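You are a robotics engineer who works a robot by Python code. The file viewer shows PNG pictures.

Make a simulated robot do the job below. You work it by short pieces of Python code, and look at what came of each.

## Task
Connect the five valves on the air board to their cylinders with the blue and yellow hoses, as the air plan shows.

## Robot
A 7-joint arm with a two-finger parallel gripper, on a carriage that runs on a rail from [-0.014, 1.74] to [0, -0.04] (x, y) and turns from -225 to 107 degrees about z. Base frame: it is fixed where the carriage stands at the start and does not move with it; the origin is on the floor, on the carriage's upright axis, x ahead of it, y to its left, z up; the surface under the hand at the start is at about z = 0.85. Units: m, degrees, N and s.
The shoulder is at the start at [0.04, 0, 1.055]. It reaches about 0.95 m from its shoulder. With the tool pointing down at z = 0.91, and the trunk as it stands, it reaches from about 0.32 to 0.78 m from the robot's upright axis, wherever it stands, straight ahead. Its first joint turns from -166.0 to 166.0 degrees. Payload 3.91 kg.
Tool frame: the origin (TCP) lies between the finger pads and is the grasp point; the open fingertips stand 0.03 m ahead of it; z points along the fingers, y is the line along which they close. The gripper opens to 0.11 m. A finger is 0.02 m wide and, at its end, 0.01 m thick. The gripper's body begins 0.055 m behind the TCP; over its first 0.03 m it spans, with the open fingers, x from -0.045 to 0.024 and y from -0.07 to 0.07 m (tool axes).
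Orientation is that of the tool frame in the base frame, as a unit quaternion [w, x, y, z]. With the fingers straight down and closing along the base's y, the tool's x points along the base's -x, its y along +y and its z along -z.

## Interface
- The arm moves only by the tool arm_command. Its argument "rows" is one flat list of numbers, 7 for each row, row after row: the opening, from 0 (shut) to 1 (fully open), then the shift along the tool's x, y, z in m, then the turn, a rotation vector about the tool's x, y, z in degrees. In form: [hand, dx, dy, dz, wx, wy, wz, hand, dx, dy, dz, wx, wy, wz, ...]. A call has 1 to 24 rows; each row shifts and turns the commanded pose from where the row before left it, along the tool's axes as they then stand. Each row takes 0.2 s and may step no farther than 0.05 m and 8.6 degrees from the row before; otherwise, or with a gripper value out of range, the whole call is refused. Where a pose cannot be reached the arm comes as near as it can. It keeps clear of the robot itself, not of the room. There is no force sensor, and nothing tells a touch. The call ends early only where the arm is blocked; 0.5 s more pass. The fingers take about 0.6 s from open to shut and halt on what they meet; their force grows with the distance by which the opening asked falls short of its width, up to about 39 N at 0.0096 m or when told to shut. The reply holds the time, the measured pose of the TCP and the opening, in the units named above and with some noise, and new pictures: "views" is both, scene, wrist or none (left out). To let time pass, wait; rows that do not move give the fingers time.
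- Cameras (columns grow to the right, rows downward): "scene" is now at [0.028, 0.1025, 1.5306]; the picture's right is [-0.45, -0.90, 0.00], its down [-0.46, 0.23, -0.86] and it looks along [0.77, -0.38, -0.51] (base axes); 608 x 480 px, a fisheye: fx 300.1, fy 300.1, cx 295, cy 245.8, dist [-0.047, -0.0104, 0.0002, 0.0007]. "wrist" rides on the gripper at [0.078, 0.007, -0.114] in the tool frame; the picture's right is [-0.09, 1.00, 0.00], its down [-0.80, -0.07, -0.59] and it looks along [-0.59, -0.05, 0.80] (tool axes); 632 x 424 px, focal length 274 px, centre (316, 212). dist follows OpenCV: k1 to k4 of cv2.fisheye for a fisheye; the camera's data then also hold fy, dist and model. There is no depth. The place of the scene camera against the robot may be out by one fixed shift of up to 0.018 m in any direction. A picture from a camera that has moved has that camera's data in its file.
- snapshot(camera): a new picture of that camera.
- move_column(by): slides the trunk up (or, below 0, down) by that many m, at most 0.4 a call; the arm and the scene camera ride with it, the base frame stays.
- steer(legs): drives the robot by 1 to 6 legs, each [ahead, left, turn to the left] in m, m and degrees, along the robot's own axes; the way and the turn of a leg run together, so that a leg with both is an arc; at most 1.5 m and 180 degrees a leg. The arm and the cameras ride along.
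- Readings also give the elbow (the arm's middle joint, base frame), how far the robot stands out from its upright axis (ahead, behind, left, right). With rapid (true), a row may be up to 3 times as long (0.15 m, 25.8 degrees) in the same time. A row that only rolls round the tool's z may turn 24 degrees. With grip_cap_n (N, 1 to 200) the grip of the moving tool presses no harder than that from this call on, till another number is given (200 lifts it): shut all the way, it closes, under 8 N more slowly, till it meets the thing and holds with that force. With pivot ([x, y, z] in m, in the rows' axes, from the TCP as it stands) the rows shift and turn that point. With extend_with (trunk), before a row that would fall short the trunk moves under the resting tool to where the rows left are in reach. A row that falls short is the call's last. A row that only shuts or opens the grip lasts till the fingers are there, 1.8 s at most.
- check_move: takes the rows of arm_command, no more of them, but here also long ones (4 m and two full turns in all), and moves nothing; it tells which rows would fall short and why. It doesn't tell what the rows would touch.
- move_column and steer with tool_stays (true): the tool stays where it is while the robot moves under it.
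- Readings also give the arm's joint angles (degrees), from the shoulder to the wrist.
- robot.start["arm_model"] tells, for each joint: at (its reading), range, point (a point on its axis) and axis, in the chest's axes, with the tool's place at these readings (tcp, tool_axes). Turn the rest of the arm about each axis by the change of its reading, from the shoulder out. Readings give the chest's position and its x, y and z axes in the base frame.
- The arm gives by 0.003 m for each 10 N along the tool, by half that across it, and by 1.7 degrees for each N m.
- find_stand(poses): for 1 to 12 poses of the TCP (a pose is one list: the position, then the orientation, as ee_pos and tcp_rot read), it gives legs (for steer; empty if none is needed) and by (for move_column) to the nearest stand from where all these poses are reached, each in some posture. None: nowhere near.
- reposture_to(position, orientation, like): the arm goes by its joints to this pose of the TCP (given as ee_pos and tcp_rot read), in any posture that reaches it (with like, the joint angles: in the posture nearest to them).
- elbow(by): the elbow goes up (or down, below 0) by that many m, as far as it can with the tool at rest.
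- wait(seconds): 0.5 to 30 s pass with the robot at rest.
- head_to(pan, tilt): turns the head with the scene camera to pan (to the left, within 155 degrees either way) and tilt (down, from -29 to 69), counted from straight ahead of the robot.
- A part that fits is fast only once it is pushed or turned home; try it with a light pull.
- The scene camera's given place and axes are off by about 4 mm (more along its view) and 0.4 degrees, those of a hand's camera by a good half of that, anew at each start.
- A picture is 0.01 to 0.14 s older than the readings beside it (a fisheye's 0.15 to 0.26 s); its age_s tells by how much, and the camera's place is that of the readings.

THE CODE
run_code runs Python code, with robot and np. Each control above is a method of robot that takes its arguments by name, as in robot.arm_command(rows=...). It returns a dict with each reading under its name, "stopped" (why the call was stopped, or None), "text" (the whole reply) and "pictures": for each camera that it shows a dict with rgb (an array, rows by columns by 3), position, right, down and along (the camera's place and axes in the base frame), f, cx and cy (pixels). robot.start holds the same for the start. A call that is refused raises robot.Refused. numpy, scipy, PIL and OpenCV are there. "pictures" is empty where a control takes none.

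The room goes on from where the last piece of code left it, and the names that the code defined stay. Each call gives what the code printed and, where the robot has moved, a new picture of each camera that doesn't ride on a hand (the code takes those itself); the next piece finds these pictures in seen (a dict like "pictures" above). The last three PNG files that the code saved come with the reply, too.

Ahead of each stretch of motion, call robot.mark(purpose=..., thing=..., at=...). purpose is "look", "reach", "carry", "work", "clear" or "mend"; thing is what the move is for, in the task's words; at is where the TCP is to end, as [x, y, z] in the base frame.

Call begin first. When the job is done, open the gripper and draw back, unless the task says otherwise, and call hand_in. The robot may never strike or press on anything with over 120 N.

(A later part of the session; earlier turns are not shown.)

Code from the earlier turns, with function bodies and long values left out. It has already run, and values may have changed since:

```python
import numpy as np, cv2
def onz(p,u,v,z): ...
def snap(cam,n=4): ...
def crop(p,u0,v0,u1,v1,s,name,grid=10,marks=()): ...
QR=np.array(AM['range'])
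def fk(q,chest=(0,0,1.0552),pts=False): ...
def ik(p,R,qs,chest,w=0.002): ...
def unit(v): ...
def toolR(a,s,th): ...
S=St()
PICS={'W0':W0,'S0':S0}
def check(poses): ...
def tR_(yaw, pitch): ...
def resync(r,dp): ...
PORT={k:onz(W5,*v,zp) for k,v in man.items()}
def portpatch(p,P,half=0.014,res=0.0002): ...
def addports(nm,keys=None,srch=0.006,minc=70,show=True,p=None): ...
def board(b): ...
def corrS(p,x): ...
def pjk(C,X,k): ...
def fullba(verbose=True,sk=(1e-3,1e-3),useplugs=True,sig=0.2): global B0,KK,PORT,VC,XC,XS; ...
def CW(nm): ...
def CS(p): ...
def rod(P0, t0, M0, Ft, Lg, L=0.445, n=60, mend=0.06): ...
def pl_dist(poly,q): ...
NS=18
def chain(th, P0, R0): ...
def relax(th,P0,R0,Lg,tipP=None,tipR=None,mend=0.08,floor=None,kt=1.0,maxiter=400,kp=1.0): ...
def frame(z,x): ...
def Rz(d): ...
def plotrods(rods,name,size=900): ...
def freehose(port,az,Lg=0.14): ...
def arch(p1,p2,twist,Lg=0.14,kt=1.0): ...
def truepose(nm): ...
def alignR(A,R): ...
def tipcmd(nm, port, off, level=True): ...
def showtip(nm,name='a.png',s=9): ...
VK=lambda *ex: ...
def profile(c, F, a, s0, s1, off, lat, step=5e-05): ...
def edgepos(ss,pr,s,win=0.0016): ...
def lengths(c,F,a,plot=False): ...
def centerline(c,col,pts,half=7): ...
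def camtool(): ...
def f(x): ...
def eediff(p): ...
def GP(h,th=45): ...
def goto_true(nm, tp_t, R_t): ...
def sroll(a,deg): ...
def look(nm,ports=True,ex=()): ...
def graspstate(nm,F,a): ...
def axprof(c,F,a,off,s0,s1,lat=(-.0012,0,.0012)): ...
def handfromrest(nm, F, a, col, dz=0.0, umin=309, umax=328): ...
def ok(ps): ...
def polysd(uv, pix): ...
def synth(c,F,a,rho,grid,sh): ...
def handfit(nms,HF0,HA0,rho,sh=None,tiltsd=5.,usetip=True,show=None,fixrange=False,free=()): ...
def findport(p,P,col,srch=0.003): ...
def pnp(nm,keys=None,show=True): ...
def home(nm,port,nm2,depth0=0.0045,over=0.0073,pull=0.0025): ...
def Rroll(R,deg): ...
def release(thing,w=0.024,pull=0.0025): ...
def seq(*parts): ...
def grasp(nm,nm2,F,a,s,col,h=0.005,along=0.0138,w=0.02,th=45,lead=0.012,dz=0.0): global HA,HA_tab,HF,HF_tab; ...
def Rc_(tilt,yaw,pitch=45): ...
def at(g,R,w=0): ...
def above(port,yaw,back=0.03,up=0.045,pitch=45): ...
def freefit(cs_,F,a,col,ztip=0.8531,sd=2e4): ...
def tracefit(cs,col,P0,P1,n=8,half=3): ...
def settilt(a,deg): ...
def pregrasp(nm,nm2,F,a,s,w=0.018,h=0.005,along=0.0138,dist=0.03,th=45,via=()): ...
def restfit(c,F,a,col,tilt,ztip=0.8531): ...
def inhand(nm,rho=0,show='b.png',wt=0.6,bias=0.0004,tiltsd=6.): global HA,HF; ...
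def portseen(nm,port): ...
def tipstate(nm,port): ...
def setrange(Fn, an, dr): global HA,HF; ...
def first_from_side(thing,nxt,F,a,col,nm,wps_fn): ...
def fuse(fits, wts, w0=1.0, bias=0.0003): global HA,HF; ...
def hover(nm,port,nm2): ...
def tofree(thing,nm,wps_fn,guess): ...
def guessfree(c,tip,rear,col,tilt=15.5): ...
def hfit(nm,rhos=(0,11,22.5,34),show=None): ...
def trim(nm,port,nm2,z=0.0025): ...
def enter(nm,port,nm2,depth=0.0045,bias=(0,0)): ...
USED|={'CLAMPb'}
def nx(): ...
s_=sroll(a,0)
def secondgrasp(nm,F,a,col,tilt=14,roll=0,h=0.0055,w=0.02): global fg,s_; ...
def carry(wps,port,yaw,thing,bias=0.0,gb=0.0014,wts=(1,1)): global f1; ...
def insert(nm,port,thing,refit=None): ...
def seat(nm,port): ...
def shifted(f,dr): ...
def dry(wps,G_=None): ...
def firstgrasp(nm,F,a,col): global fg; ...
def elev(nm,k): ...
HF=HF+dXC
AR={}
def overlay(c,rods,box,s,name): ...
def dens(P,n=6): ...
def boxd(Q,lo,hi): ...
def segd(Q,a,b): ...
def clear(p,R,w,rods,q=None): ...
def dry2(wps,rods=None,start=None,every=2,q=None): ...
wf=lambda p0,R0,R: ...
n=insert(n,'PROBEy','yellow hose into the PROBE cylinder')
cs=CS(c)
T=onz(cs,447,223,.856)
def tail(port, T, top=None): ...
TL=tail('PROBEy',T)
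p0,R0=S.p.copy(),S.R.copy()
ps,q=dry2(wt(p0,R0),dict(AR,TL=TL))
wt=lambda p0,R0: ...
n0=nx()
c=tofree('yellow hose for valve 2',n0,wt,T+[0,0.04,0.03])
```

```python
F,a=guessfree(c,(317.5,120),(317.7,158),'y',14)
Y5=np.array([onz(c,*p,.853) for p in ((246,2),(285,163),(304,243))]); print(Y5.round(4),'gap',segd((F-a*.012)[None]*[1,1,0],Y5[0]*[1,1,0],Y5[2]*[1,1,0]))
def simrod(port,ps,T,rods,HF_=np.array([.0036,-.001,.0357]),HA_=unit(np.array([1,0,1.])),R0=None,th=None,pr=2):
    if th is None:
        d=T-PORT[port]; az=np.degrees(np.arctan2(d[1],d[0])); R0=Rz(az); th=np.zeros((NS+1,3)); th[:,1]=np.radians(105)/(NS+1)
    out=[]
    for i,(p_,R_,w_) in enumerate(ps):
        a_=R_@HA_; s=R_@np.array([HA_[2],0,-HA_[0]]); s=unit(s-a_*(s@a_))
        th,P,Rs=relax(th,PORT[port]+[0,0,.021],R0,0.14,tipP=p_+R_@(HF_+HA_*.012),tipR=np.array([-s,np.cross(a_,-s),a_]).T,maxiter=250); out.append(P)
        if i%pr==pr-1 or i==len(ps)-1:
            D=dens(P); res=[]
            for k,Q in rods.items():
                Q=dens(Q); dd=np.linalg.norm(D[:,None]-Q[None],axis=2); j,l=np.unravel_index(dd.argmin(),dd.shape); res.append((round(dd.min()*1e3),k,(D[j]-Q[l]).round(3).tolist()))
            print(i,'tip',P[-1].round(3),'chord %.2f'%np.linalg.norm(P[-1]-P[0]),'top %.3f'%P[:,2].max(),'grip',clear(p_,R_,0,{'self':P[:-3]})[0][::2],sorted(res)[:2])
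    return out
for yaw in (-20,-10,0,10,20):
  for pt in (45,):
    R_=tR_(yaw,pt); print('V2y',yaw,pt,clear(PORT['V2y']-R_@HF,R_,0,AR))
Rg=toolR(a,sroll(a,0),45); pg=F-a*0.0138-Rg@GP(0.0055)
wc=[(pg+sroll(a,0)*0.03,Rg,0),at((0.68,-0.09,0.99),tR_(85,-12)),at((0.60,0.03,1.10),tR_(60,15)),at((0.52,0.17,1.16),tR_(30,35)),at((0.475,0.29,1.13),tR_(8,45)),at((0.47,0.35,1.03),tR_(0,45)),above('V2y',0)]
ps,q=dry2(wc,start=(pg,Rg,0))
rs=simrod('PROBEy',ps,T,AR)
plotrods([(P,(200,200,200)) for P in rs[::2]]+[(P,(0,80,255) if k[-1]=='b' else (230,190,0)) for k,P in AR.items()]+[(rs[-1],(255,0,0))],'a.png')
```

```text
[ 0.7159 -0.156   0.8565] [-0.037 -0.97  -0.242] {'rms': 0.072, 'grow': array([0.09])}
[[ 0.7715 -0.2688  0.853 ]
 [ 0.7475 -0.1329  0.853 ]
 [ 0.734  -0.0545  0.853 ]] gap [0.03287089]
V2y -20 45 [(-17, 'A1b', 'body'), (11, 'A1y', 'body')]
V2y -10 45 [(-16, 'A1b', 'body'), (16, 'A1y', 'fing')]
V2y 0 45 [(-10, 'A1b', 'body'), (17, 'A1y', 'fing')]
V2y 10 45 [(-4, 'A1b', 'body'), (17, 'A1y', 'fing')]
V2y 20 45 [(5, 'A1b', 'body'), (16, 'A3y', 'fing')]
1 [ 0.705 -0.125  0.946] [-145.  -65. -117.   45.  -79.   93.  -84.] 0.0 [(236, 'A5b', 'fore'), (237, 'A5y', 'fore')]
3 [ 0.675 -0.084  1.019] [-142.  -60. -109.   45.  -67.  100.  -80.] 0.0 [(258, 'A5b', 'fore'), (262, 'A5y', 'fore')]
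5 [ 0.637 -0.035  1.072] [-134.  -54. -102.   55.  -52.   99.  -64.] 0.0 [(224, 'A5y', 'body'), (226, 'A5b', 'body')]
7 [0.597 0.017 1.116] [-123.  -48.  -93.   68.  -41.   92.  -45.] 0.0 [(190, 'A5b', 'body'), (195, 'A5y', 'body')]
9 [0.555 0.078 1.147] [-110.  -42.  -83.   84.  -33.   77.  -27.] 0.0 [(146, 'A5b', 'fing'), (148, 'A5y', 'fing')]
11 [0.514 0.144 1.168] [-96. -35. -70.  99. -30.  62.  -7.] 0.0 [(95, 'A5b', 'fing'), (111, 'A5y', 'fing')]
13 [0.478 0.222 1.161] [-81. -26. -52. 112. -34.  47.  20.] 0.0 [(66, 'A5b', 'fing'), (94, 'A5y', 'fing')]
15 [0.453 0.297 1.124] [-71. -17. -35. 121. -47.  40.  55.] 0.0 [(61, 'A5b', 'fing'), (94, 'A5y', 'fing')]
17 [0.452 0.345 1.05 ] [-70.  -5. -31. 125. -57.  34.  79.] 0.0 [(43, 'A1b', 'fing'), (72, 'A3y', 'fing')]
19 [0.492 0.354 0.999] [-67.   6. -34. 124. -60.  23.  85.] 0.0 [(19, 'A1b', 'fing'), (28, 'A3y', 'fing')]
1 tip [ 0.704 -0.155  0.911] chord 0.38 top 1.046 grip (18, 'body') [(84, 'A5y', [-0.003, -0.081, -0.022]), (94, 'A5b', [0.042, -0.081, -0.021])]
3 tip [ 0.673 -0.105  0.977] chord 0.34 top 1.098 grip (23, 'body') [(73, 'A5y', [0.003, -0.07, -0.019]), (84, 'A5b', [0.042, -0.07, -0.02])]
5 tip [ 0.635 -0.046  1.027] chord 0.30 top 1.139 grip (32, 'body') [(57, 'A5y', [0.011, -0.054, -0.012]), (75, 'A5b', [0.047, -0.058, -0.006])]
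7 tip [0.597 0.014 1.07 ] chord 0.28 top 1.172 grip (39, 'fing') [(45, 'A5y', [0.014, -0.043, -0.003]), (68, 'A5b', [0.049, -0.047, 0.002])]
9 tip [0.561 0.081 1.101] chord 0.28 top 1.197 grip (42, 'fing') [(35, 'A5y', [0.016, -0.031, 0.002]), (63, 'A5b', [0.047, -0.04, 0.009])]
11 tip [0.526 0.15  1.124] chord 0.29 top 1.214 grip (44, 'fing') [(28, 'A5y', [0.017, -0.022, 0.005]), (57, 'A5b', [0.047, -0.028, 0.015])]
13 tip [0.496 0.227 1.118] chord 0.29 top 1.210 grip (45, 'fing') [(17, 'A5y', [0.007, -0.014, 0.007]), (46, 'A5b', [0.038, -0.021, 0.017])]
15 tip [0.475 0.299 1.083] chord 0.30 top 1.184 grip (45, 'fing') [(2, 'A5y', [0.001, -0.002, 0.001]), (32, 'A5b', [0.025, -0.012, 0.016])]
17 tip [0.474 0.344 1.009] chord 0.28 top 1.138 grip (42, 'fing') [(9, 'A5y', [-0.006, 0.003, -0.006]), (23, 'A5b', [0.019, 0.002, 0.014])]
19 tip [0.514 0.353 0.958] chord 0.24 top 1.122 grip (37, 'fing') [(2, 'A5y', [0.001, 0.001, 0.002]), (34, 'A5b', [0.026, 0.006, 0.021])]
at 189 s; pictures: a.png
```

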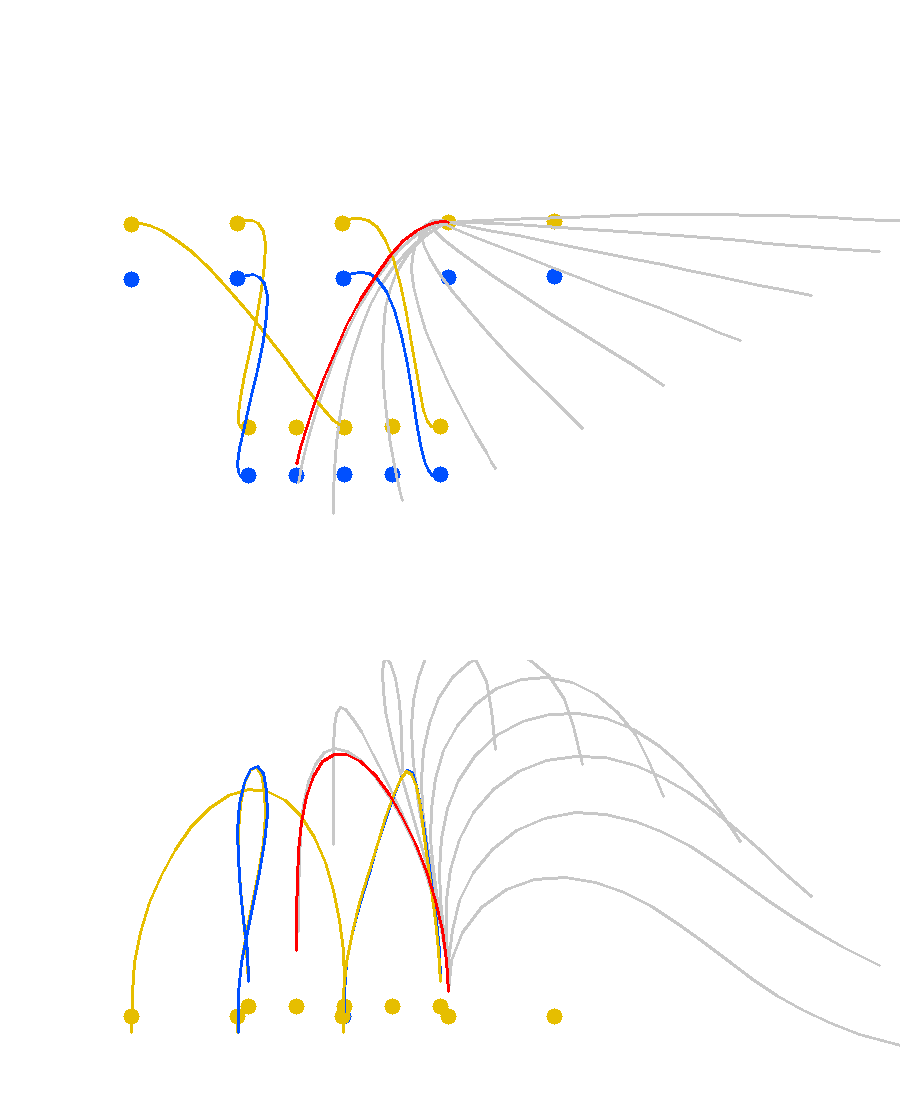

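```python
wc2=[at((0.68,-0.09,0.99),tR_(85,-12)),at((0.60,0.03,1.10),tR_(62,15)),at((0.52,0.17,1.155),tR_(38,35)),at((0.477,0.28,1.13),tR_(22,45)),at((0.478,0.333,1.035),tR_(18,45))]
ps,q=dry2([(pg+sroll(a,0)*0.03,Rg,0)]+wc2+[above('V2y',18)],start=(pg,Rg,0),every=3)
n=secondgrasp(n0,F,a,'y',tilt=14)
assert 0.0095<S.last['width']<0.0135
n=carry([(S.p+s_*0.03,S.R,0)]+wc2,'V2y',18,'yellow hose to valve 2')
```

```text
2 [ 0.691 -0.106  0.984] [-144.  -63. -113.   44.  -73.   97.  -84.] 0.0 [(246, 'A5b', 'fore'), (248, 'A5y', 'fore')]
5 [ 0.636 -0.034  1.073] [-134.  -54. -102.   55.  -52.  100.  -64.] 0.0 [(225, 'A5y', 'body'), (226, 'A5b', 'body')]
8 [0.572 0.053 1.135] [-116.  -46.  -87.   77.  -35.   85.  -37.] 0.0 [(170, 'A5y', 'fing'), (172, 'A5b', 'fing')]
11 [0.504 0.163 1.166] [-95. -36. -67. 102. -28.  59.  -9.] 0.0 [(84, 'A5b', 'fing'), (104, 'A5y', 'fing')]
14 [0.458 0.278 1.128] [-75. -23. -44. 121. -36.  34.  28.] 0.0 [(53, 'A5b', 'fing'), (86, 'A5y', 'fing')]
17 [0.481 0.334 1.016] [-68.  -2. -41. 128. -40.  11.  45.] 0.0 [(32, 'A3y', 'fing'), (33, 'A5b', 'body')]
18 [0.494 0.338 0.999] [-64.   3. -39. 127. -33.   7.  39.] 0.0 [(19, 'A3y', 'fing'), (22, 'A5b', 'body')]
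t 190.6 ee [0.7175, -0.1319, 0.9153] err mm [-0.5 -0.4 -1. ] deg [0.02 0.12 0.08] w 0.021 q [-147.2, -67.8, -120.1, 44.9, -84.4, 90.5, -82.4] chest [-0.0014, 0.1394, 0.9649]  
[ 0.715  -0.1557  0.8565] [-0.037 -0.97  -0.242] {'rms': 0.082, 'grow': array([0.11])}
t 192.3 ee [0.7166, -0.1333, 0.8856] err mm [-0.8  0.2  0.6] deg [-0.04  0.01 -0.12] w 0.0116 q [-146.5, -69.6, -120.7, 47.1, -85.1, 88.6, -79.7] chest [-0.0014, 0.1394, 0.9649]  
h 5.2  along 14.9  lateral -0.0  axis [ 0.706 -0.003  0.708] corner z 0.8551
in hand [ 5.13 -0.91 36.39] [0.706 0.008 0.708] {'rms': 0.116, 'grow': array([-0.39])}
rho 11 [0.84] ['W90'] x [ 1.97 -0.14  0.16  0.36 -0.39] rms 0.84 tip range +1.87 F [ 4.13 -0.82 38.09] [0.711 0.002 0.704]
19
t 196.6 ee [0.4943, 0.3406, 1.0013] err mm [-0.1  2.5  0.9] deg [ 0.12 -0.11  0.1 ] w 0.0109 q [-63.9, 2.4, -38.7, 127.3, -34.2, 7.1, 40.2] chest [-0.0015, 0.1393, 0.9648]  
W91 pnp [-0.2  -0.24 -0.1   0.02 -0.02  0.04] {'V2b': 0.11, 'V2y': 0.05, 'V3b': 0.03, 'V4b': 0.03, 'PROBEb': 0.26, 'V4y': 0.02, 'SHUTTLEb': 0.09} dropped 
rho 11 [1.93] ['W91'] x [-0.17 -0.22  0.16  0.83 -0.69] rms 1.93 tip range -0.38 F [ 5.01 -0.74 36.14] [ 0.716 -0.003  0.698]
fused [ 4.89 -0.75 36.48] [ 0.713 -0.001  0.701] dr 0.02
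tip - port (mm) [-28.93  -7.    46.63] axis [-0.004  0.    -1.   ]
W91 elbow [0.0802, 0.1716, 1.3412]
at 197 s; pictures: scene, w.png, a.png
```

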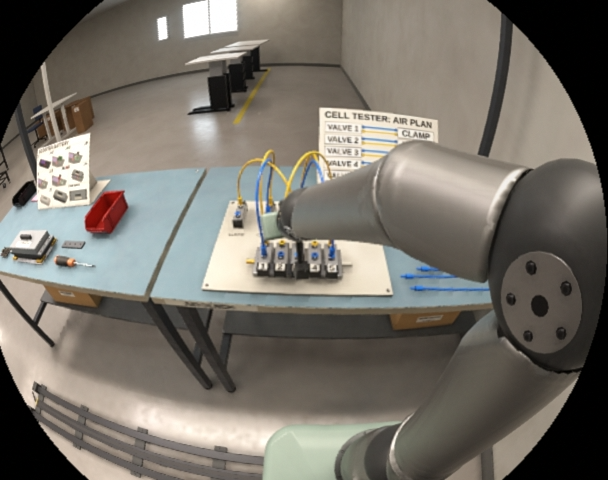

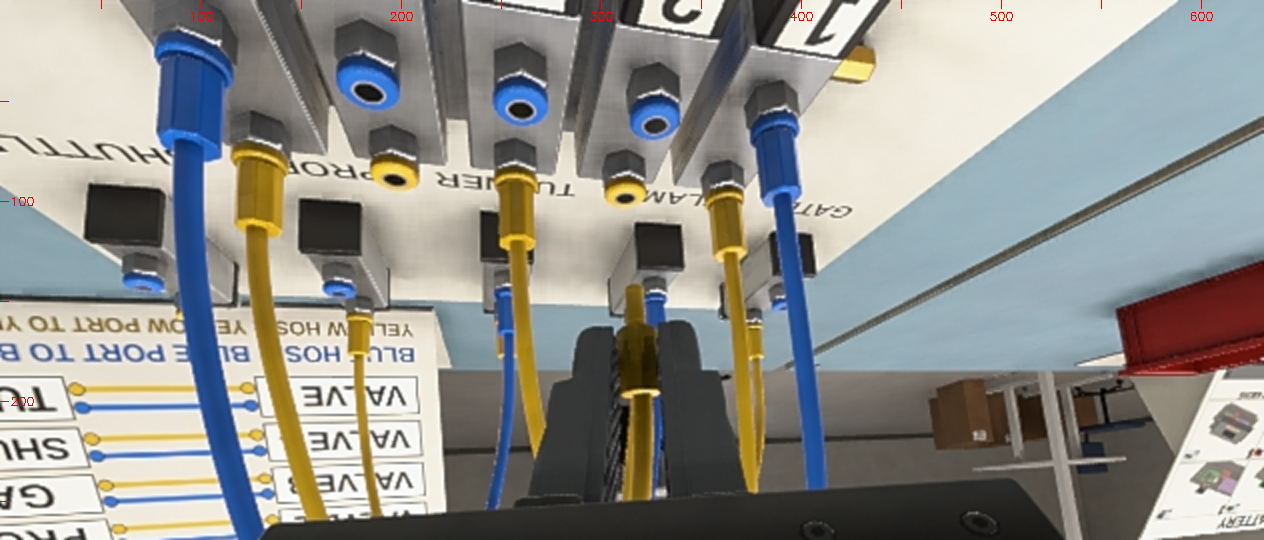

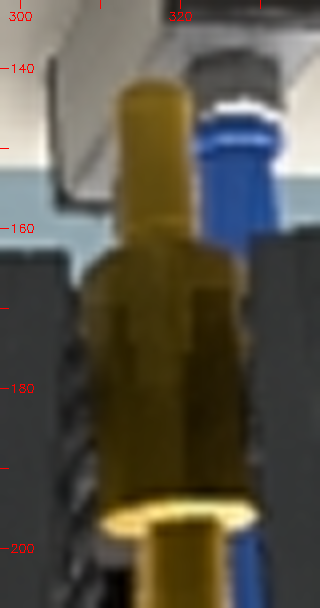

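```python
n=insert(n,'V2y','yellow hose into valve 2'); print(n,USED)
```

```text
tip - port (mm) [-28.93  -7.    46.63] axis [-0.004  0.    -1.   ]
t 197.8 ee [0.524, 0.3455, 0.9592] err mm [0.8 0.4 0. ] deg [ 0.05 -0.02  0.05] w 0.0109 q [-50.9, 10.9, -28.2, 125.5, -25.0, -0.2, 32.2] chest [-0.0015, 0.1394, 0.9648]  
W92 pnp [-0.05  0.15 -0.39  0.06  0.01  0.02] {'GATEb': 0.13, 'V2b': 0.17, 'V2y': 0.12, 'V3b': 0.08, 'V4b': 0.05, 'PROBEb': 0.06, 'V4y': 0.07, 'SHUTTLEy': 0.03} dropped 
tip - port (mm) [-0.41 -0.71  5.68] axis [-0.003 -0.    -1.   ]
tip - port (mm) [-0.41 -0.71  5.68] axis [-0.003 -0.    -1.   ]
tip - port (mm) [-0.41 -0.71  5.68] axis [-0.003 -0.    -1.   ]
t 198.6 ee [0.5235, 0.3468, 0.9513] err mm [-0.1  1.   2.3] deg [0.25 0.01 0.14] w 0.0109 q [-51.5, 12.0, -29.1, 126.0, -24.7, -1.9, 32.3] chest [-0.0015, 0.1394, 0.9649]  
W93 pnp [-0.53 -0.02  0.07 -0.02  0.09  0.  ] {'GATEb': 0.04, 'V2b': 0.16, 'V3b': 0.07, 'V4b': 0.11, 'V4y': 0.04, 'SHUTTLEy': 0.04} dropped 
tip - port (mm) [ 0.27  0.11 -2.63] axis [-0.002  0.002 -1.   ]
t 200.3 ee [0.5244, 0.3467, 0.9408] err mm [ 0.8  0.9 -1.7] deg [0.13 0.1  0.1 ] w 0.0109 q [-52.0, 13.3, -29.7, 126.5, -24.1, -3.3, 32.1] chest [-0.001, 0.1397, 0.9644]  
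W94 pnp [-0.07 -0.9  -0.22 -0.1  -0.01 -0.02] {'GATEb': 0.13, 'V2b': 0.32, 'V3b': 0.29, 'V4b': 0.17, 'PROBEb': 0.1, 'V4y': 0.29} dropped 
tip - port (mm) [  0.35   0.09 -13.87] axis [-0.006  0.    -1.   ]
seat vs in-hand estimate: range -0.54 mm [ 0.05  0.05 -0.57]
last W94 tab->true -0.36
W94 {'V1b', 'V3y', 'CLAMPb', 'CLAMPy', 'V5b', 'GATEy', 'V1y', 'PROBEy', 'TURNERy', 'TURNERb', 'V2y', 'V5y'}
at 200 s; pictures: scene, b.png, a.png
```

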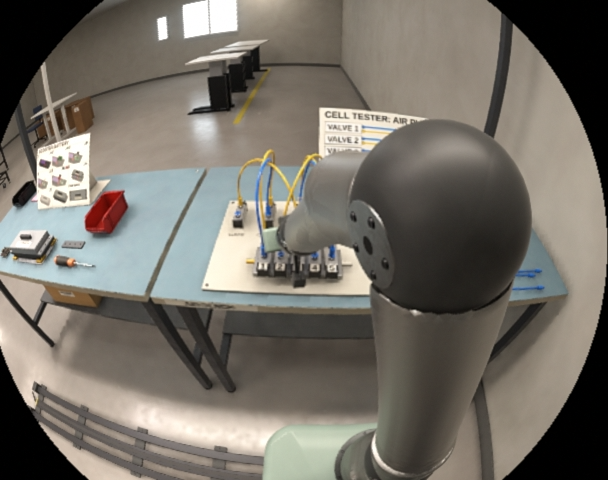

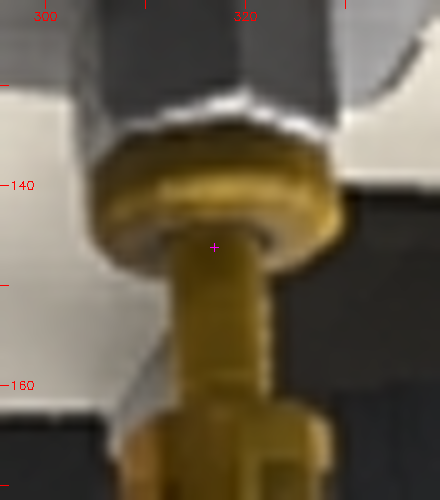

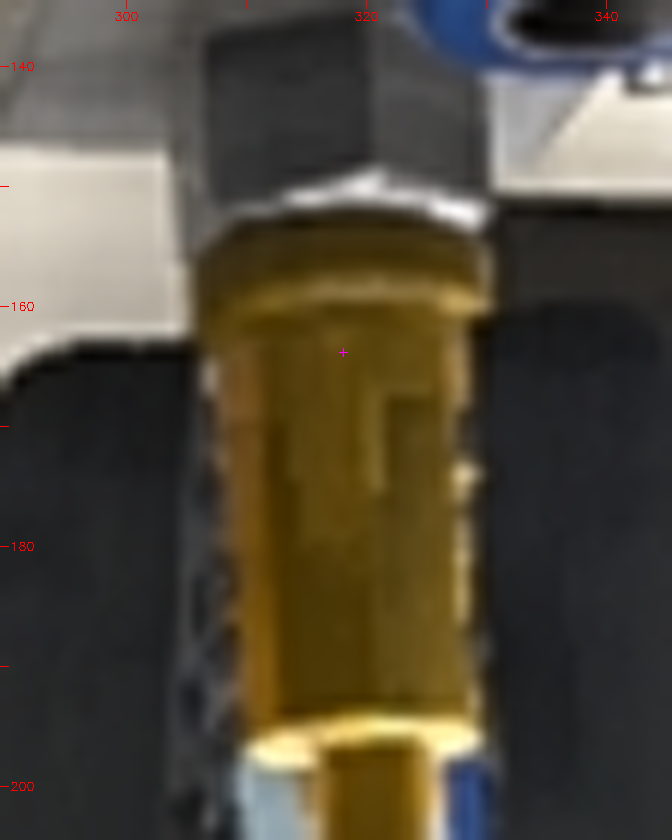

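```python
AR['A2y']=arch('PROBEy','V2y',183)
F=np.array([0.516,-0.0135,0.8563]); a=unit(np.array([0.03,1,0])); R=toolR(a,(0,0,1),45); tgt=F-a*0.0138-R@GP(0.005); p0,R0=S.p.copy(),S.R.copy()
wf=lambda p0,R0,R:[(p0+[-0.055,-0.015,0.03],R0,0.022),(np.array([.435,.23,1.0]),Rc_(10,0),0.022),(np.array([.46,.09,1.0]),Rc_(40,-40),0.022),(np.array([.50,-.02,.965]),Rc_(72,-76),0.021)]
ps,q=dry2(wf(p0,R0,R)+[(tgt+[0,0,0.033]-a*0.01,R,0.021)]); check(ps)
for yaw in (15,20,25,30,35,40):
    R_=tR_(yaw,45); print(yaw,clear(PORT['PROBEb']-R_@HF,R_,0.024,AR),clear(*above('PROBEb',yaw),AR))
wc=[at((0.56,0.02,0.95),Rc_(58,-65)),at((0.62,0.08,0.985),Rc_(25,-15)),at((0.645,0.16,0.985),Rc_(6,20))]
ps2,q2=dry2([(tgt+[0,0,0.03],R,0)]+wc+[above('PROBEb',30)],start=(tgt,R,0),q=q)
R_=tR_(30,45)
for x in (0.54,0.58,0.62):
    TL=tail('PROBEb',np.array([x,0.2265-np.sqrt(.39**2-(x-.669)**2),.856])); print(x,[clear(PORT['PROBEb']-tR_(y_,45)@HF,tR_(y_,45),0.02,{'TL':TL[2:]}) for y_ in (20,30)])
```

```text
1 [0.471 0.324 0.972] [-64.   1. -39. 134. -88.   5.  95.] 0.3 [(24, 'A5b', 'body'), (37, 'A3y', 'fing')]
3 [0.443 0.25  0.994] [-63. -13. -41. 140. -78.  14.  91.] 0.0 [(29, 'A5b', 'fing'), (69, 'A5y', 'fing')]
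5 [0.441 0.196 1.   ] [-65. -19. -49. 140. -64.  19.  85.] 0.0 [(33, 'A5b', 'fing'), (71, 'A5y', 'fing')]
7 [0.449 0.151 1.   ] [-70. -24. -59. 137. -53.  24.  81.] 0.0 [(63, 'A5b', 'fing'), (88, 'A5y', 'fing')]
9 [0.458 0.107 0.999] [-75. -28. -69. 132. -44.  30.  81.] 0.0 [(99, 'A5b', 'body'), (117, 'A5y', 'fing')]
11 [0.469 0.066 0.993] [-82. -34. -79. 124. -37.  39.  80.] 0.0 [(137, 'A5b', 'body'), (149, 'A5y', 'fing')]
13 [0.483 0.029 0.982] [-89. -42. -88. 115. -31.  50.  80.] 0.0 [(166, 'A5b', 'cam'), (181, 'A5y', 'fing')]
15 [ 0.496 -0.007  0.967] [-95. -49. -96. 105. -25.  60.  82.] 0.0 [(206, 'A5b', 'cam'), (215, 'A5y', 'fing')]
17 [ 0.508 -0.035  0.94 ] [-100.  -57. -102.   95.  -20.   70.   84.] 0.0 [(240, 'A5b', 'fing'), (240, 'A5y', 'fing')]
19 [ 0.515 -0.052  0.912] [-103.  -64. -106.   88.  -17.   77.   85.] 0.0 [(256, 'A5b', 'fing'), (257, 'A5y', 'fing')]
20 every row is in reach
15 [(-2, 'A5y', 'wrist'), (10, 'A5b', 'wrist')] [(-15, 'A5y', 'body'), (10, 'A5b', 'wrist')]
20 [(7, 'A5y', 'wrist'), (23, 'A5b', 'wrist')] [(-16, 'A5y', 'body'), (12, 'A5b', 'body')]
25 [(7, 'A5y', 'body'), (33, 'A2y', 'fing')] [(-10, 'A5y', 'body'), (12, 'A5b', 'body')]
30 [(1, 'A5y', 'body'), (32, 'A2y', 'fing')] [(-3, 'A5y', 'body'), (16, 'A5b', 'body')]
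35 [(6, 'A5y', 'body'), (29, 'A2y', 'fing')] [(3, 'A5y', 'body'), (20, 'A5b', 'body')]
40 [(13, 'A5y', 'body'), (27, 'A2y', 'fing')] [(10, 'A5y', 'body'), (27, 'A5b', 'body')]
1 [ 0.523 -0.03   0.922] [-104.  -60. -104.   92.  -20.   71.   85.] 0.0 [(235, 'A5b', 'fing'), (235, 'A5y', 'fing')]
3 [ 0.537 -0.005  0.95 ] [-104.  -53. -100.   97.  -27.   63.   85.] 0.0 [(204, 'A5b', 'cam'), (205, 'A5y', 'cam')]
5 [0.551 0.018 0.971] [-104.  -47.  -98.  102.  -35.   55.   85.] 0.0 [(157, 'A5b', 'cam'), (163, 'A5y', 'cam')]
7 [0.564 0.037 0.983] [-105.  -43.  -96.  106.  -43.   47.   81.] 0.0 [(126, 'A5b', 'cam'), (137, 'A5y', 'cam')]
9 [0.577 0.054 0.99 ] [-105.  -41.  -95.  110.  -51.   40.   76.] 0.0 [(110, 'A5b', 'cam'), (126, 'A5y', 'cam')]
11 [0.59  0.071 0.996] [-105.  -39.  -96.  113.  -59.   32.   70.] 0.0 [(103, 'A5b', 'cam'), (110, 'A5y', 'body')]
13 [0.602 0.092 0.999] [-107.  -39.  -96.  114.  -67.   26.   63.] 0.0 [(86, 'A5y', 'body'), (95, 'A5b', 'body')]
15 [0.613 0.121 0.999] [-110.  -44.  -95.  113.  -70.   26.   51.] 0.0 [(63, 'A5y', 'body'), (74, 'A5b', 'body')]
17 [0.623 0.154 0.997] [-114.  -49.  -93.  111.  -72.   29.   35.] 0.0 [(40, 'A5y', 'body'), (53, 'A5b', 'body')]
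19 [0.624 0.201 0.992] [-121.  -51.  -93.  109.  -71.   33.   26.] 0.0 [(-3, 'A5y', 'body'), (16, 'A5b', 'body')]
0.54 [[(-7, 'TL', 'body')], [(-9, 'TL', 'body')]]
0.58 [[(-3, 'TL', 'body')], [(-8, 'TL', 'body')]]
0.62 [[(3, 'TL', 'body')], [(-6, 'TL', 'body')]]
at 200 s; pictures: scene
```

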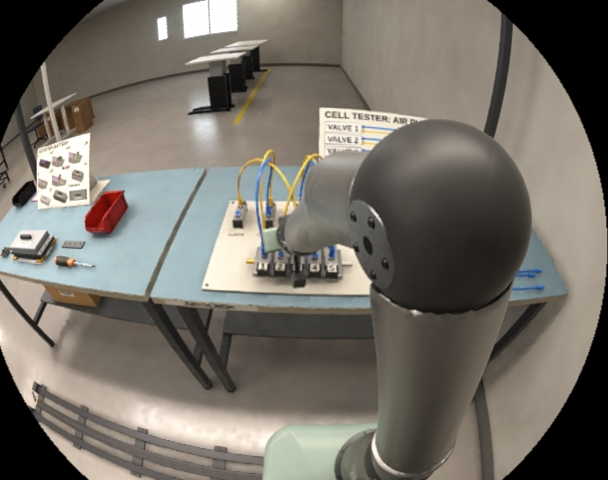

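```python
n0=nx(); F,a=first_from_side('yellow hose in valve 2','blue hose for valve 2',F,a,'b',n0,wf); print(n0)
```

```text
21
t 201.5 ee [0.5223, 0.3484, 0.9423] err mm [-1.3  2.6  2.3] deg [ 0.13 -0.16  0.21] w 0.0241 q [-53.9, 13.5, -31.7, 126.8, -23.4, -3.9, 31.7] chest [-0.0014, 0.1395, 0.9648]  
t 207.4 ee [0.5153, -0.0508, 0.9103] err mm [-0.1  1.  -1.2] deg [ 0.26  0.2  -0.04] w 0.0213 q [-101.6, -73.5, -94.8, 87.8, 152.0, -80.3, -85.8] chest [-0.0006, 0.14, 0.9636]  
[ 0.5165 -0.0137  0.8563] [ 0.028  1.    -0.   ] {'rms': 0.176, 'grow': array([-0.08])}
W95
at 207 s; pictures: scene, w.png
```

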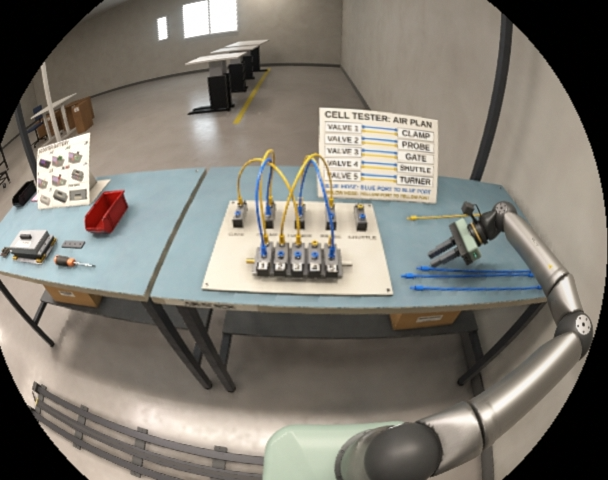

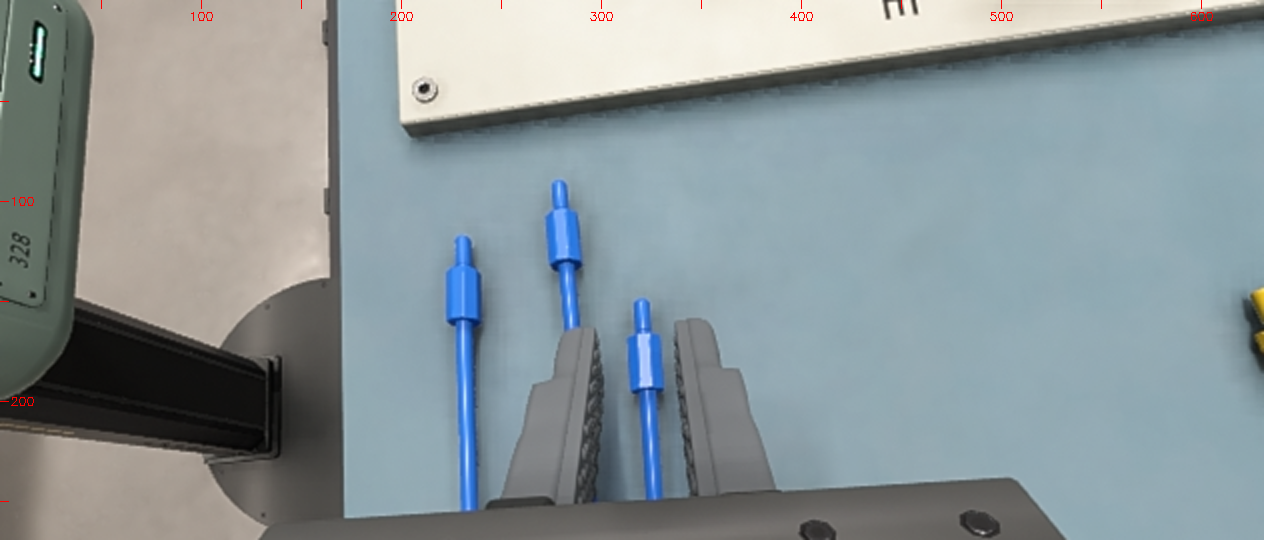

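```python
print(QR.T, S.last['elbow'])
R=toolR(a,(0,0,1),45); tgt=F-a*0.0138-R@GP(0.005)
wc=[at((0.56,0.02,0.95),Rc_(58,-65)),at((0.625,0.08,0.985),Rc_(25,-12)),at((0.648,0.16,0.985),Rc_(6,28))]
R_=tR_(42,45)
ps2,q2=dry2([(tgt,R,0),(tgt+[0,0,0.03],R,0)]+wc+[above('PROBEb',42),(PORT['PROBEb']-[0,0,.007]-R_@HF,R_,0)]); check(ps2)
```

```text
[[-164.  -84. -147.    2. -164. -115. -172.]
 [ 164.  118.  147.  147.  164.  115.  172.]] [0.1504, -0.2091, 1.0659]
1 [ 0.52  -0.036  0.913] [-102.  -71.  -95.   90.  150.  -77.  -86.] 0.0 [(241, 'A5b', 'fing'), (242, 'A5y', 'fing')]
3 [ 0.534 -0.012  0.943] [-103.  -65.  -91.   96.  142.  -71.  -85.] 0.0 [(218, 'A5b', 'cam'), (218, 'A5y', 'fing')]
5 [0.548 0.012 0.966] [-103.  -60.  -88.  101.  132.  -65.  -84.] 0.0 [(168, 'A5b', 'cam'), (172, 'A5y', 'cam')]
7 [0.561 0.032 0.98 ] [-104.  -58.  -85.  105.  122.  -60.  -87.] 0.0 [(134, 'A5b', 'cam'), (143, 'A5y', 'cam')]
9 [0.575 0.049 0.988] [-105.  -58.  -83.  109.  112.  -56.  -93.] 0.0 [(116, 'A5b', 'cam'), (130, 'A5y', 'cam')]
11 [0.589 0.065 0.994] [-105.  -59.  -82.  111.  103.  -51.  -99.] 0.0 [(109, 'A5b', 'cam'), (120, 'A5y', 'body')]
13 [0.602 0.083 0.998] [-106.  -60.  -82.  113.   96.  -46. -109.] 0.0 [(98, 'A5y', 'body'), (107, 'A5b', 'body')]
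15 [0.612 0.106 0.999] [-109.  -64.  -81.  112.   95.  -45. -124.] 0.0 [(79, 'A5y', 'body'), (90, 'A5b', 'body')]
17 [0.622 0.132 0.998] [-112.  -67.  -81.  110.   97.  -45. -143.] 0.0 [(64, 'A5y', 'body'), (75, 'A5b', 'body')]
19 [0.629 0.166 0.996] [-117.  -71.  -79.  106.  102.  -48. -162.] 0.0 [(35, 'A5y', 'body'), (50, 'A5b', 'body')]
21 [0.645 0.206 0.946] [-124.  -74.  -85.  104.  100.  -46. -170.] 0.0 [(17, 'A5y', 'body'), (37, 'A2y', 'fing')]
22 [0.652 0.212 0.926] [-126.  -75.  -87.  104.   98.  -45. -169.] 0.0 [(16, 'A5y', 'body'), (30, 'A2y', 'fing')]
23 every row is in reach
at 207 s; pictures: scene
```

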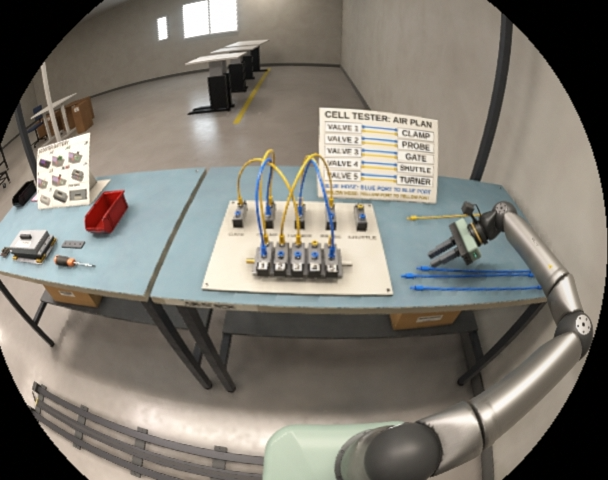

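```python
n=nx(); grasp(n0,n,F,a,(0,0,1),'b',w=0.0175); assert 0.0095<S.last['width']<0.0135; fg=hfit(n,(0,))
wc=[at((0.56,0.02,0.95),Rc_(58,-65)),at((0.625,0.08,0.985),Rc_(25,-12)),at((0.648,0.16,0.985),Rc_(6,26))]
n=carry([(S.p+[0,0,0.03],S.R,0)]+wc,'PROBEb',38,'blue hose to the PROBE cylinder',bias=-0.0005,gb=0.0014)
```

```text
t 209.0 ee [0.516, -0.0418, 0.8804] err mm [-0.3  0.7  0.6] deg [ 0.1   0.04 -0.2 ] w 0.0108 q [-101.9, -75.2, -96.9, 89.9, 150.0, -76.9, -86.5] chest [-0.0007, 0.1404, 0.9654]  
h 4.1  along 16.0  lateral -0.5  axis [ 0.71  -0.003  0.704] corner z 0.8522
in hand [ 4.74 -1.04 37.36] [0.71  0.    0.704] {'rms': 0.283, 'grow': array([-0.29])}
rho 0 [1.54] ['W96'] x [ 0.08 -0.37 -0.02  0.52 -0.04] rms 1.54 tip range -0.05 F [ 4.37 -1.06 37.26] [ 0.717 -0.     0.697]
21
t 213.7 ee [0.626, 0.1939, 0.9928] err mm [-0.9 -0.7  0.2] deg [ 0.1  -0.01  0.2 ] w 0.0108 q [-120.2, -65.9, -82.9, 106.4, 105.4, -45.3, -166.3] chest [-0.0007, 0.1403, 0.9655]  
W97 pnp [ 0.62  0.25 -0.11  0.03  0.03 -0.02] {'GATEb': 0.03, 'PROBEb': 0.22, 'V4y': 0.04, 'SHUTTLEb': 0.02, 'SHUTTLEy': 0.09} dropped 
rho 11 [0.93] ['W97'] x [-0.03 -0.4   0.24  0.79 -0.07] rms 0.93 tip range -0.23 F [ 4.39 -0.79 37.15] [ 0.72  -0.001  0.694]
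fused [ 4.78 -0.89 36.38] [ 0.718 -0.001  0.696] dr -1.07
tip - port (mm) [-27.07 -17.97  47.09] axis [-0.012 -0.005 -1.   ]
W97 elbow [0.2438, -0.1409, 1.1249]
at 214 s; pictures: scene, w.png, a.png
```

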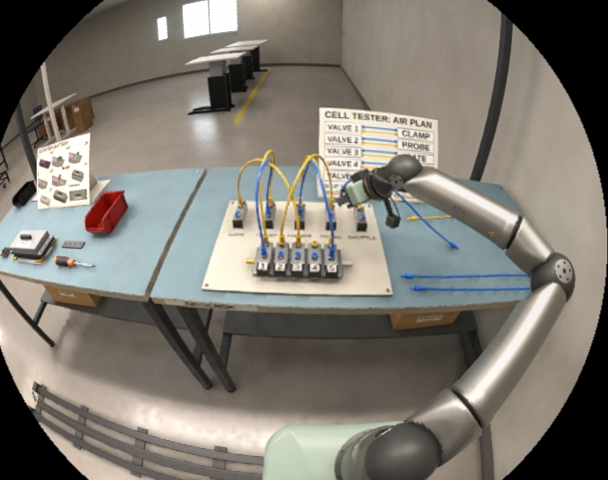

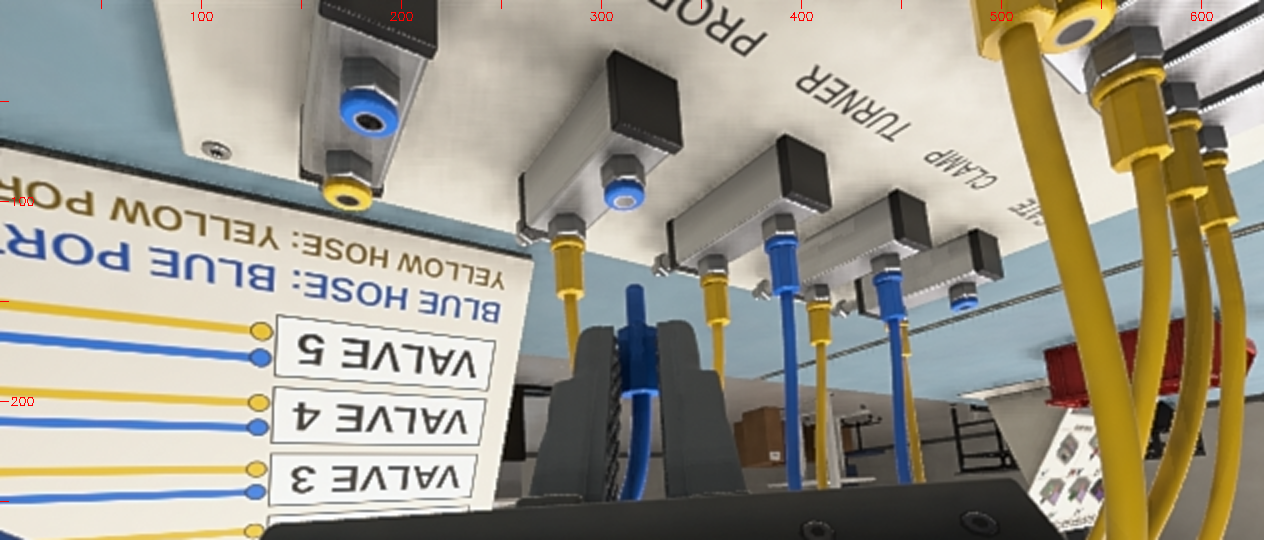

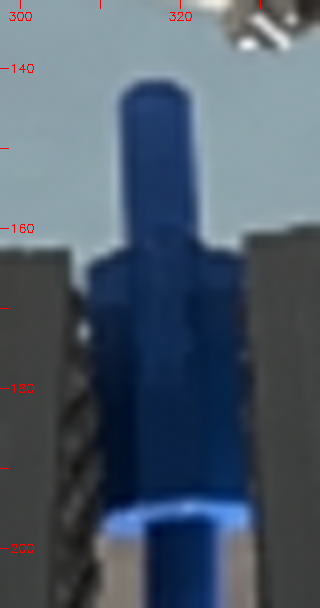

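```python
n=insert(n,'PROBEb','blue hose into the PROBE cylinder'); print(n,USED)
```

```text
tip - port (mm) [-27.07 -17.97  47.09] axis [-0.012 -0.005 -1.   ]
t 215.0 ee [0.6529, 0.213, 0.9508] err mm [-0.5  0.6  0. ] deg [-0.02  0.21  0.21] w 0.0108 q [-125.5, -68.1, -88.8, 103.9, 99.9, -41.5, -163.7] chest [-0.0007, 0.1404, 0.9655]  
W98 pnp [ 0.53 -0.2   0.07  0.01  0.02 -0.  ] {'PROBEb': 0.05, 'SHUTTLEb': 0.05, 'SHUTTLEy': 0.04} dropped 
tip - port (mm) [ 0.99 -0.17  6.03] axis [-0.002 -0.004 -1.   ]
tip - port (mm) [ 0.99 -0.17  6.03] axis [-0.002 -0.004 -1.   ]
tip - port (mm) [ 0.99 -0.17  6.03] axis [-0.002 -0.004 -1.   ]
t 215.8 ee [0.6525, 0.2137, 0.9425] err mm [0.1 1.1 2.3] deg [-0.19  0.04  0.11] w 0.0108 q [-125.5, -68.4, -89.8, 104.6, 98.5, -40.6, -162.8] chest [-0.0008, 0.1402, 0.9656]  
W99 pnp [-0.19  0.22 -0.22 -0.02 -0.01 -0.02] {'SHUTTLEb': 0.07, 'SHUTTLEy': 0.08} dropped 
tip - port (mm) [ 0.27 -0.1  -3.14] axis [-0.001 -0.006 -1.   ]
t 217.6 ee [0.652, 0.2121, 0.933] err mm [-0.4 -0.5 -0.7] deg [-0.09  0.08  0.15] w 0.0108 q [-125.5, -68.9, -90.7, 105.2, 97.3, -39.7, -162.1] chest [-0.0005, 0.1405, 0.9652]  
W100 pnp [ 0.66 -0.53  0.42  0.03  0.03  0.03] {'SHUTTLEb': 0.08, 'SHUTTLEy': 0.09} dropped 
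tip - port (mm) [ -0.16  -0.14 -13.73] axis [-0.    -0.005 -1.   ]
seat vs in-hand estimate: range +0.09 mm [-0.27 -0.04 -0.04]
last W100 tab->true -0.80
W100 {'V1b', 'V3y', 'CLAMPb', 'CLAMPy', 'PROBEb', 'V5b', 'GATEy', 'V1y', 'PROBEy', 'TURNERy', 'TURNERb', 'V2y', 'V5y'}
at 218 s; pictures: scene, b.png, a.png
```

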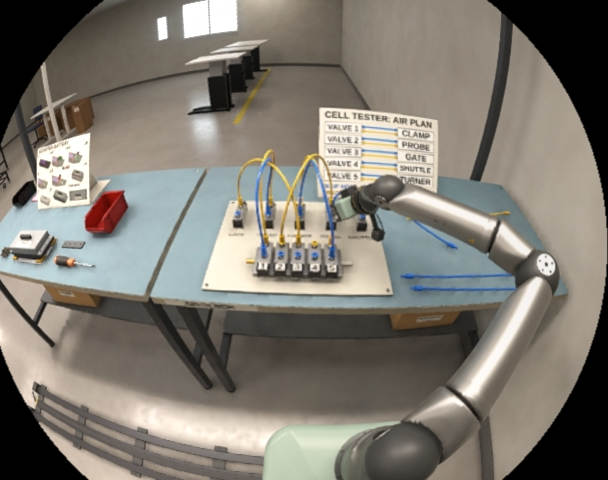

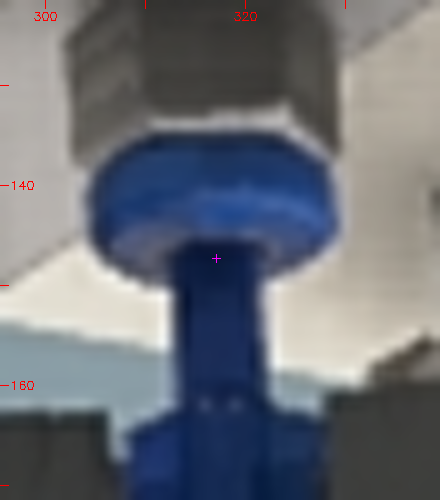

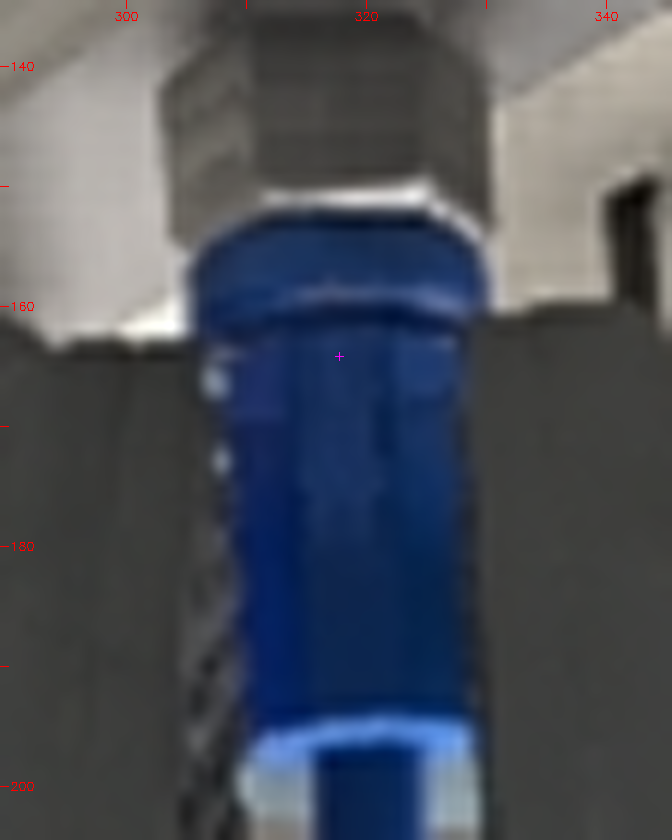

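```python
c=snap('scene',4); PICS['S100']=c; crop(c,320,165,480,265,8,'a.png'); cs=CS(c)
T=onz(cs,459,248,.856); print(T)
TL=tail('PROBEb',T); rods=dict(AR,TL=TL[2:]); ch=S.last['chest position']
p0,R0=S.p.copy(),S.R.copy(); az=np.degrees(np.arctan2(*(PORT['PROBEb']-T)[1::-1])); print('az',az)
w1=[(p0+[-0.042,-0.033,0.025],R0,0.024),(np.array([.535,.11,1.0]),tR_(30,45),0.022)]
ps,q1=dry2(w1,rods,every=1)
pe=np.r_[T[:2]+0.062*np.array([np.cos(np.radians(az)),np.sin(np.radians(az))]),0.98]; Re=tR_(az,-26)
qe,e=ik(pe,Re,[-120,-55,-100,80,-70,90,-60],ch,w=0.02); print(qe.round(0),e)
def jpath(qa,qb,n=12):
    for t in np.linspace(0,1,n+1):
        q=qa+(qb-qa)*t; M=fk(q,ch); cam=M[:3,3]+M[:3,:3]@[.078,.007,-.114]; print('%.2f'%t,M[:3,3].round(3),M[:3,2].round(2),cam.round(2),clear(M[:3,3],M[:3,:3],0.022,rods,q))
jpath(q1,qe)
```

```text
[ 0.60039204 -0.17261025  0.856     ]
az 80.20815214958786
0 [0.637 0.201 0.943] [-122.  -68.  -89.  108.   99.  -40. -163.] 0.0 [(-11, 'TL', 'body'), (12, 'A5y', 'body')]
1 [0.607 0.176 0.96 ] [-116.  -67.  -85.  112.  101.  -41. -163.] 0.0 [(16, 'A5y', 'body'), (18, 'TL', 'body')]
2 [0.578 0.15  0.976] [-109.  -65.  -82.  117.  103.  -42. -162.] 0.0 [(43, 'A5b', 'body'), (43, 'A5y', 'body')]
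3 [0.549 0.123 0.992] [-102.  -64.  -78.  121.  105.  -43. -161.] 0.0 [(64, 'TL', 'fing'), (65, 'A5b', 'body')]
4 [0.535 0.11  1.   ] [ -98.  -64.  -75.  122.  106.  -44. -160.] 0.0 [(73, 'TL', 'fing'), (81, 'A5b', 'body')]
[-129.  -56. -107.   73.  -76.   97.  -66.] 0.0036584119894865637
0.00 [0.535 0.11  1.   ] [ 0.61  0.35 -0.71] [0.41 0.05 1.03] [(73, 'TL', 'fing'), (81, 'A5b', 'body')]
0.08 [0.593 0.103 1.04 ] [ 0.78  0.35 -0.51] [0.47 0.05 1.03] [(26, 'TL', 'fing'), (90, 'A5b', 'body')]
0.17 [0.633 0.106 1.081] [ 0.87  0.39 -0.31] [0.51 0.04 1.04] [(47, 'TL', 'fing'), (97, 'A5b', 'body')]
0.25 [0.654 0.119 1.114] [ 0.86  0.48 -0.14] [0.55 0.05 1.05] [(83, 'TL', 'fing'), (98, 'A5b', 'body')]
0.33 [0.661 0.138 1.131] [ 0.8   0.6  -0.06] [0.58 0.05 1.06] [(70, 'TL', 'cam'), (88, 'A5y', 'fing')]
0.42 [0.658 0.157 1.127] [ 0.68  0.73 -0.07] [0.6  0.05 1.06] [(58, 'TL', 'cam'), (66, 'A5y', 'fing')]
0.50 [0.65  0.169 1.104] [ 0.56  0.81 -0.19] [0.61 0.04 1.06] [(48, 'TL', 'cam'), (53, 'A5y', 'fing')]
0.58 [0.642 0.165 1.064] [ 0.43  0.82 -0.39] [0.62 0.03 1.05] [(36, 'TL', 'fing'), (65, 'A2y', 'fing')]
0.67 [0.636 0.141 1.019] [ 0.32  0.72 -0.62] [0.62 0.   1.04] [(-5, 'TL', 'fing'), (81, 'A2y', 'fing')]
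0.75 [0.632 0.094 0.978] [ 0.22  0.52 -0.83] [ 0.62 -0.03  1.04] [(-10, 'TL', 'fing'), (119, 'A2y', 'fing')]
0.83 [0.628 0.03  0.954] [ 0.13  0.22 -0.97] [ 0.62 -0.07  1.05] [(-3, 'TL', 'fing'), (166, 'A2y', 'body')]
0.92 [ 0.622 -0.042  0.954] [ 0.04 -0.11 -0.99] [ 0.61 -0.11  1.08] [(8, 'TL', 'fing'), (221, 'A2y', 'body')]
1.00 [ 0.611 -0.112  0.98 ] [-0.07 -0.43 -0.9 ] [ 0.6  -0.13  1.12] [(67, 'TL', 'fing'), (231, 'A5y', 'wrist')]
at 218 s; pictures: a.png
```

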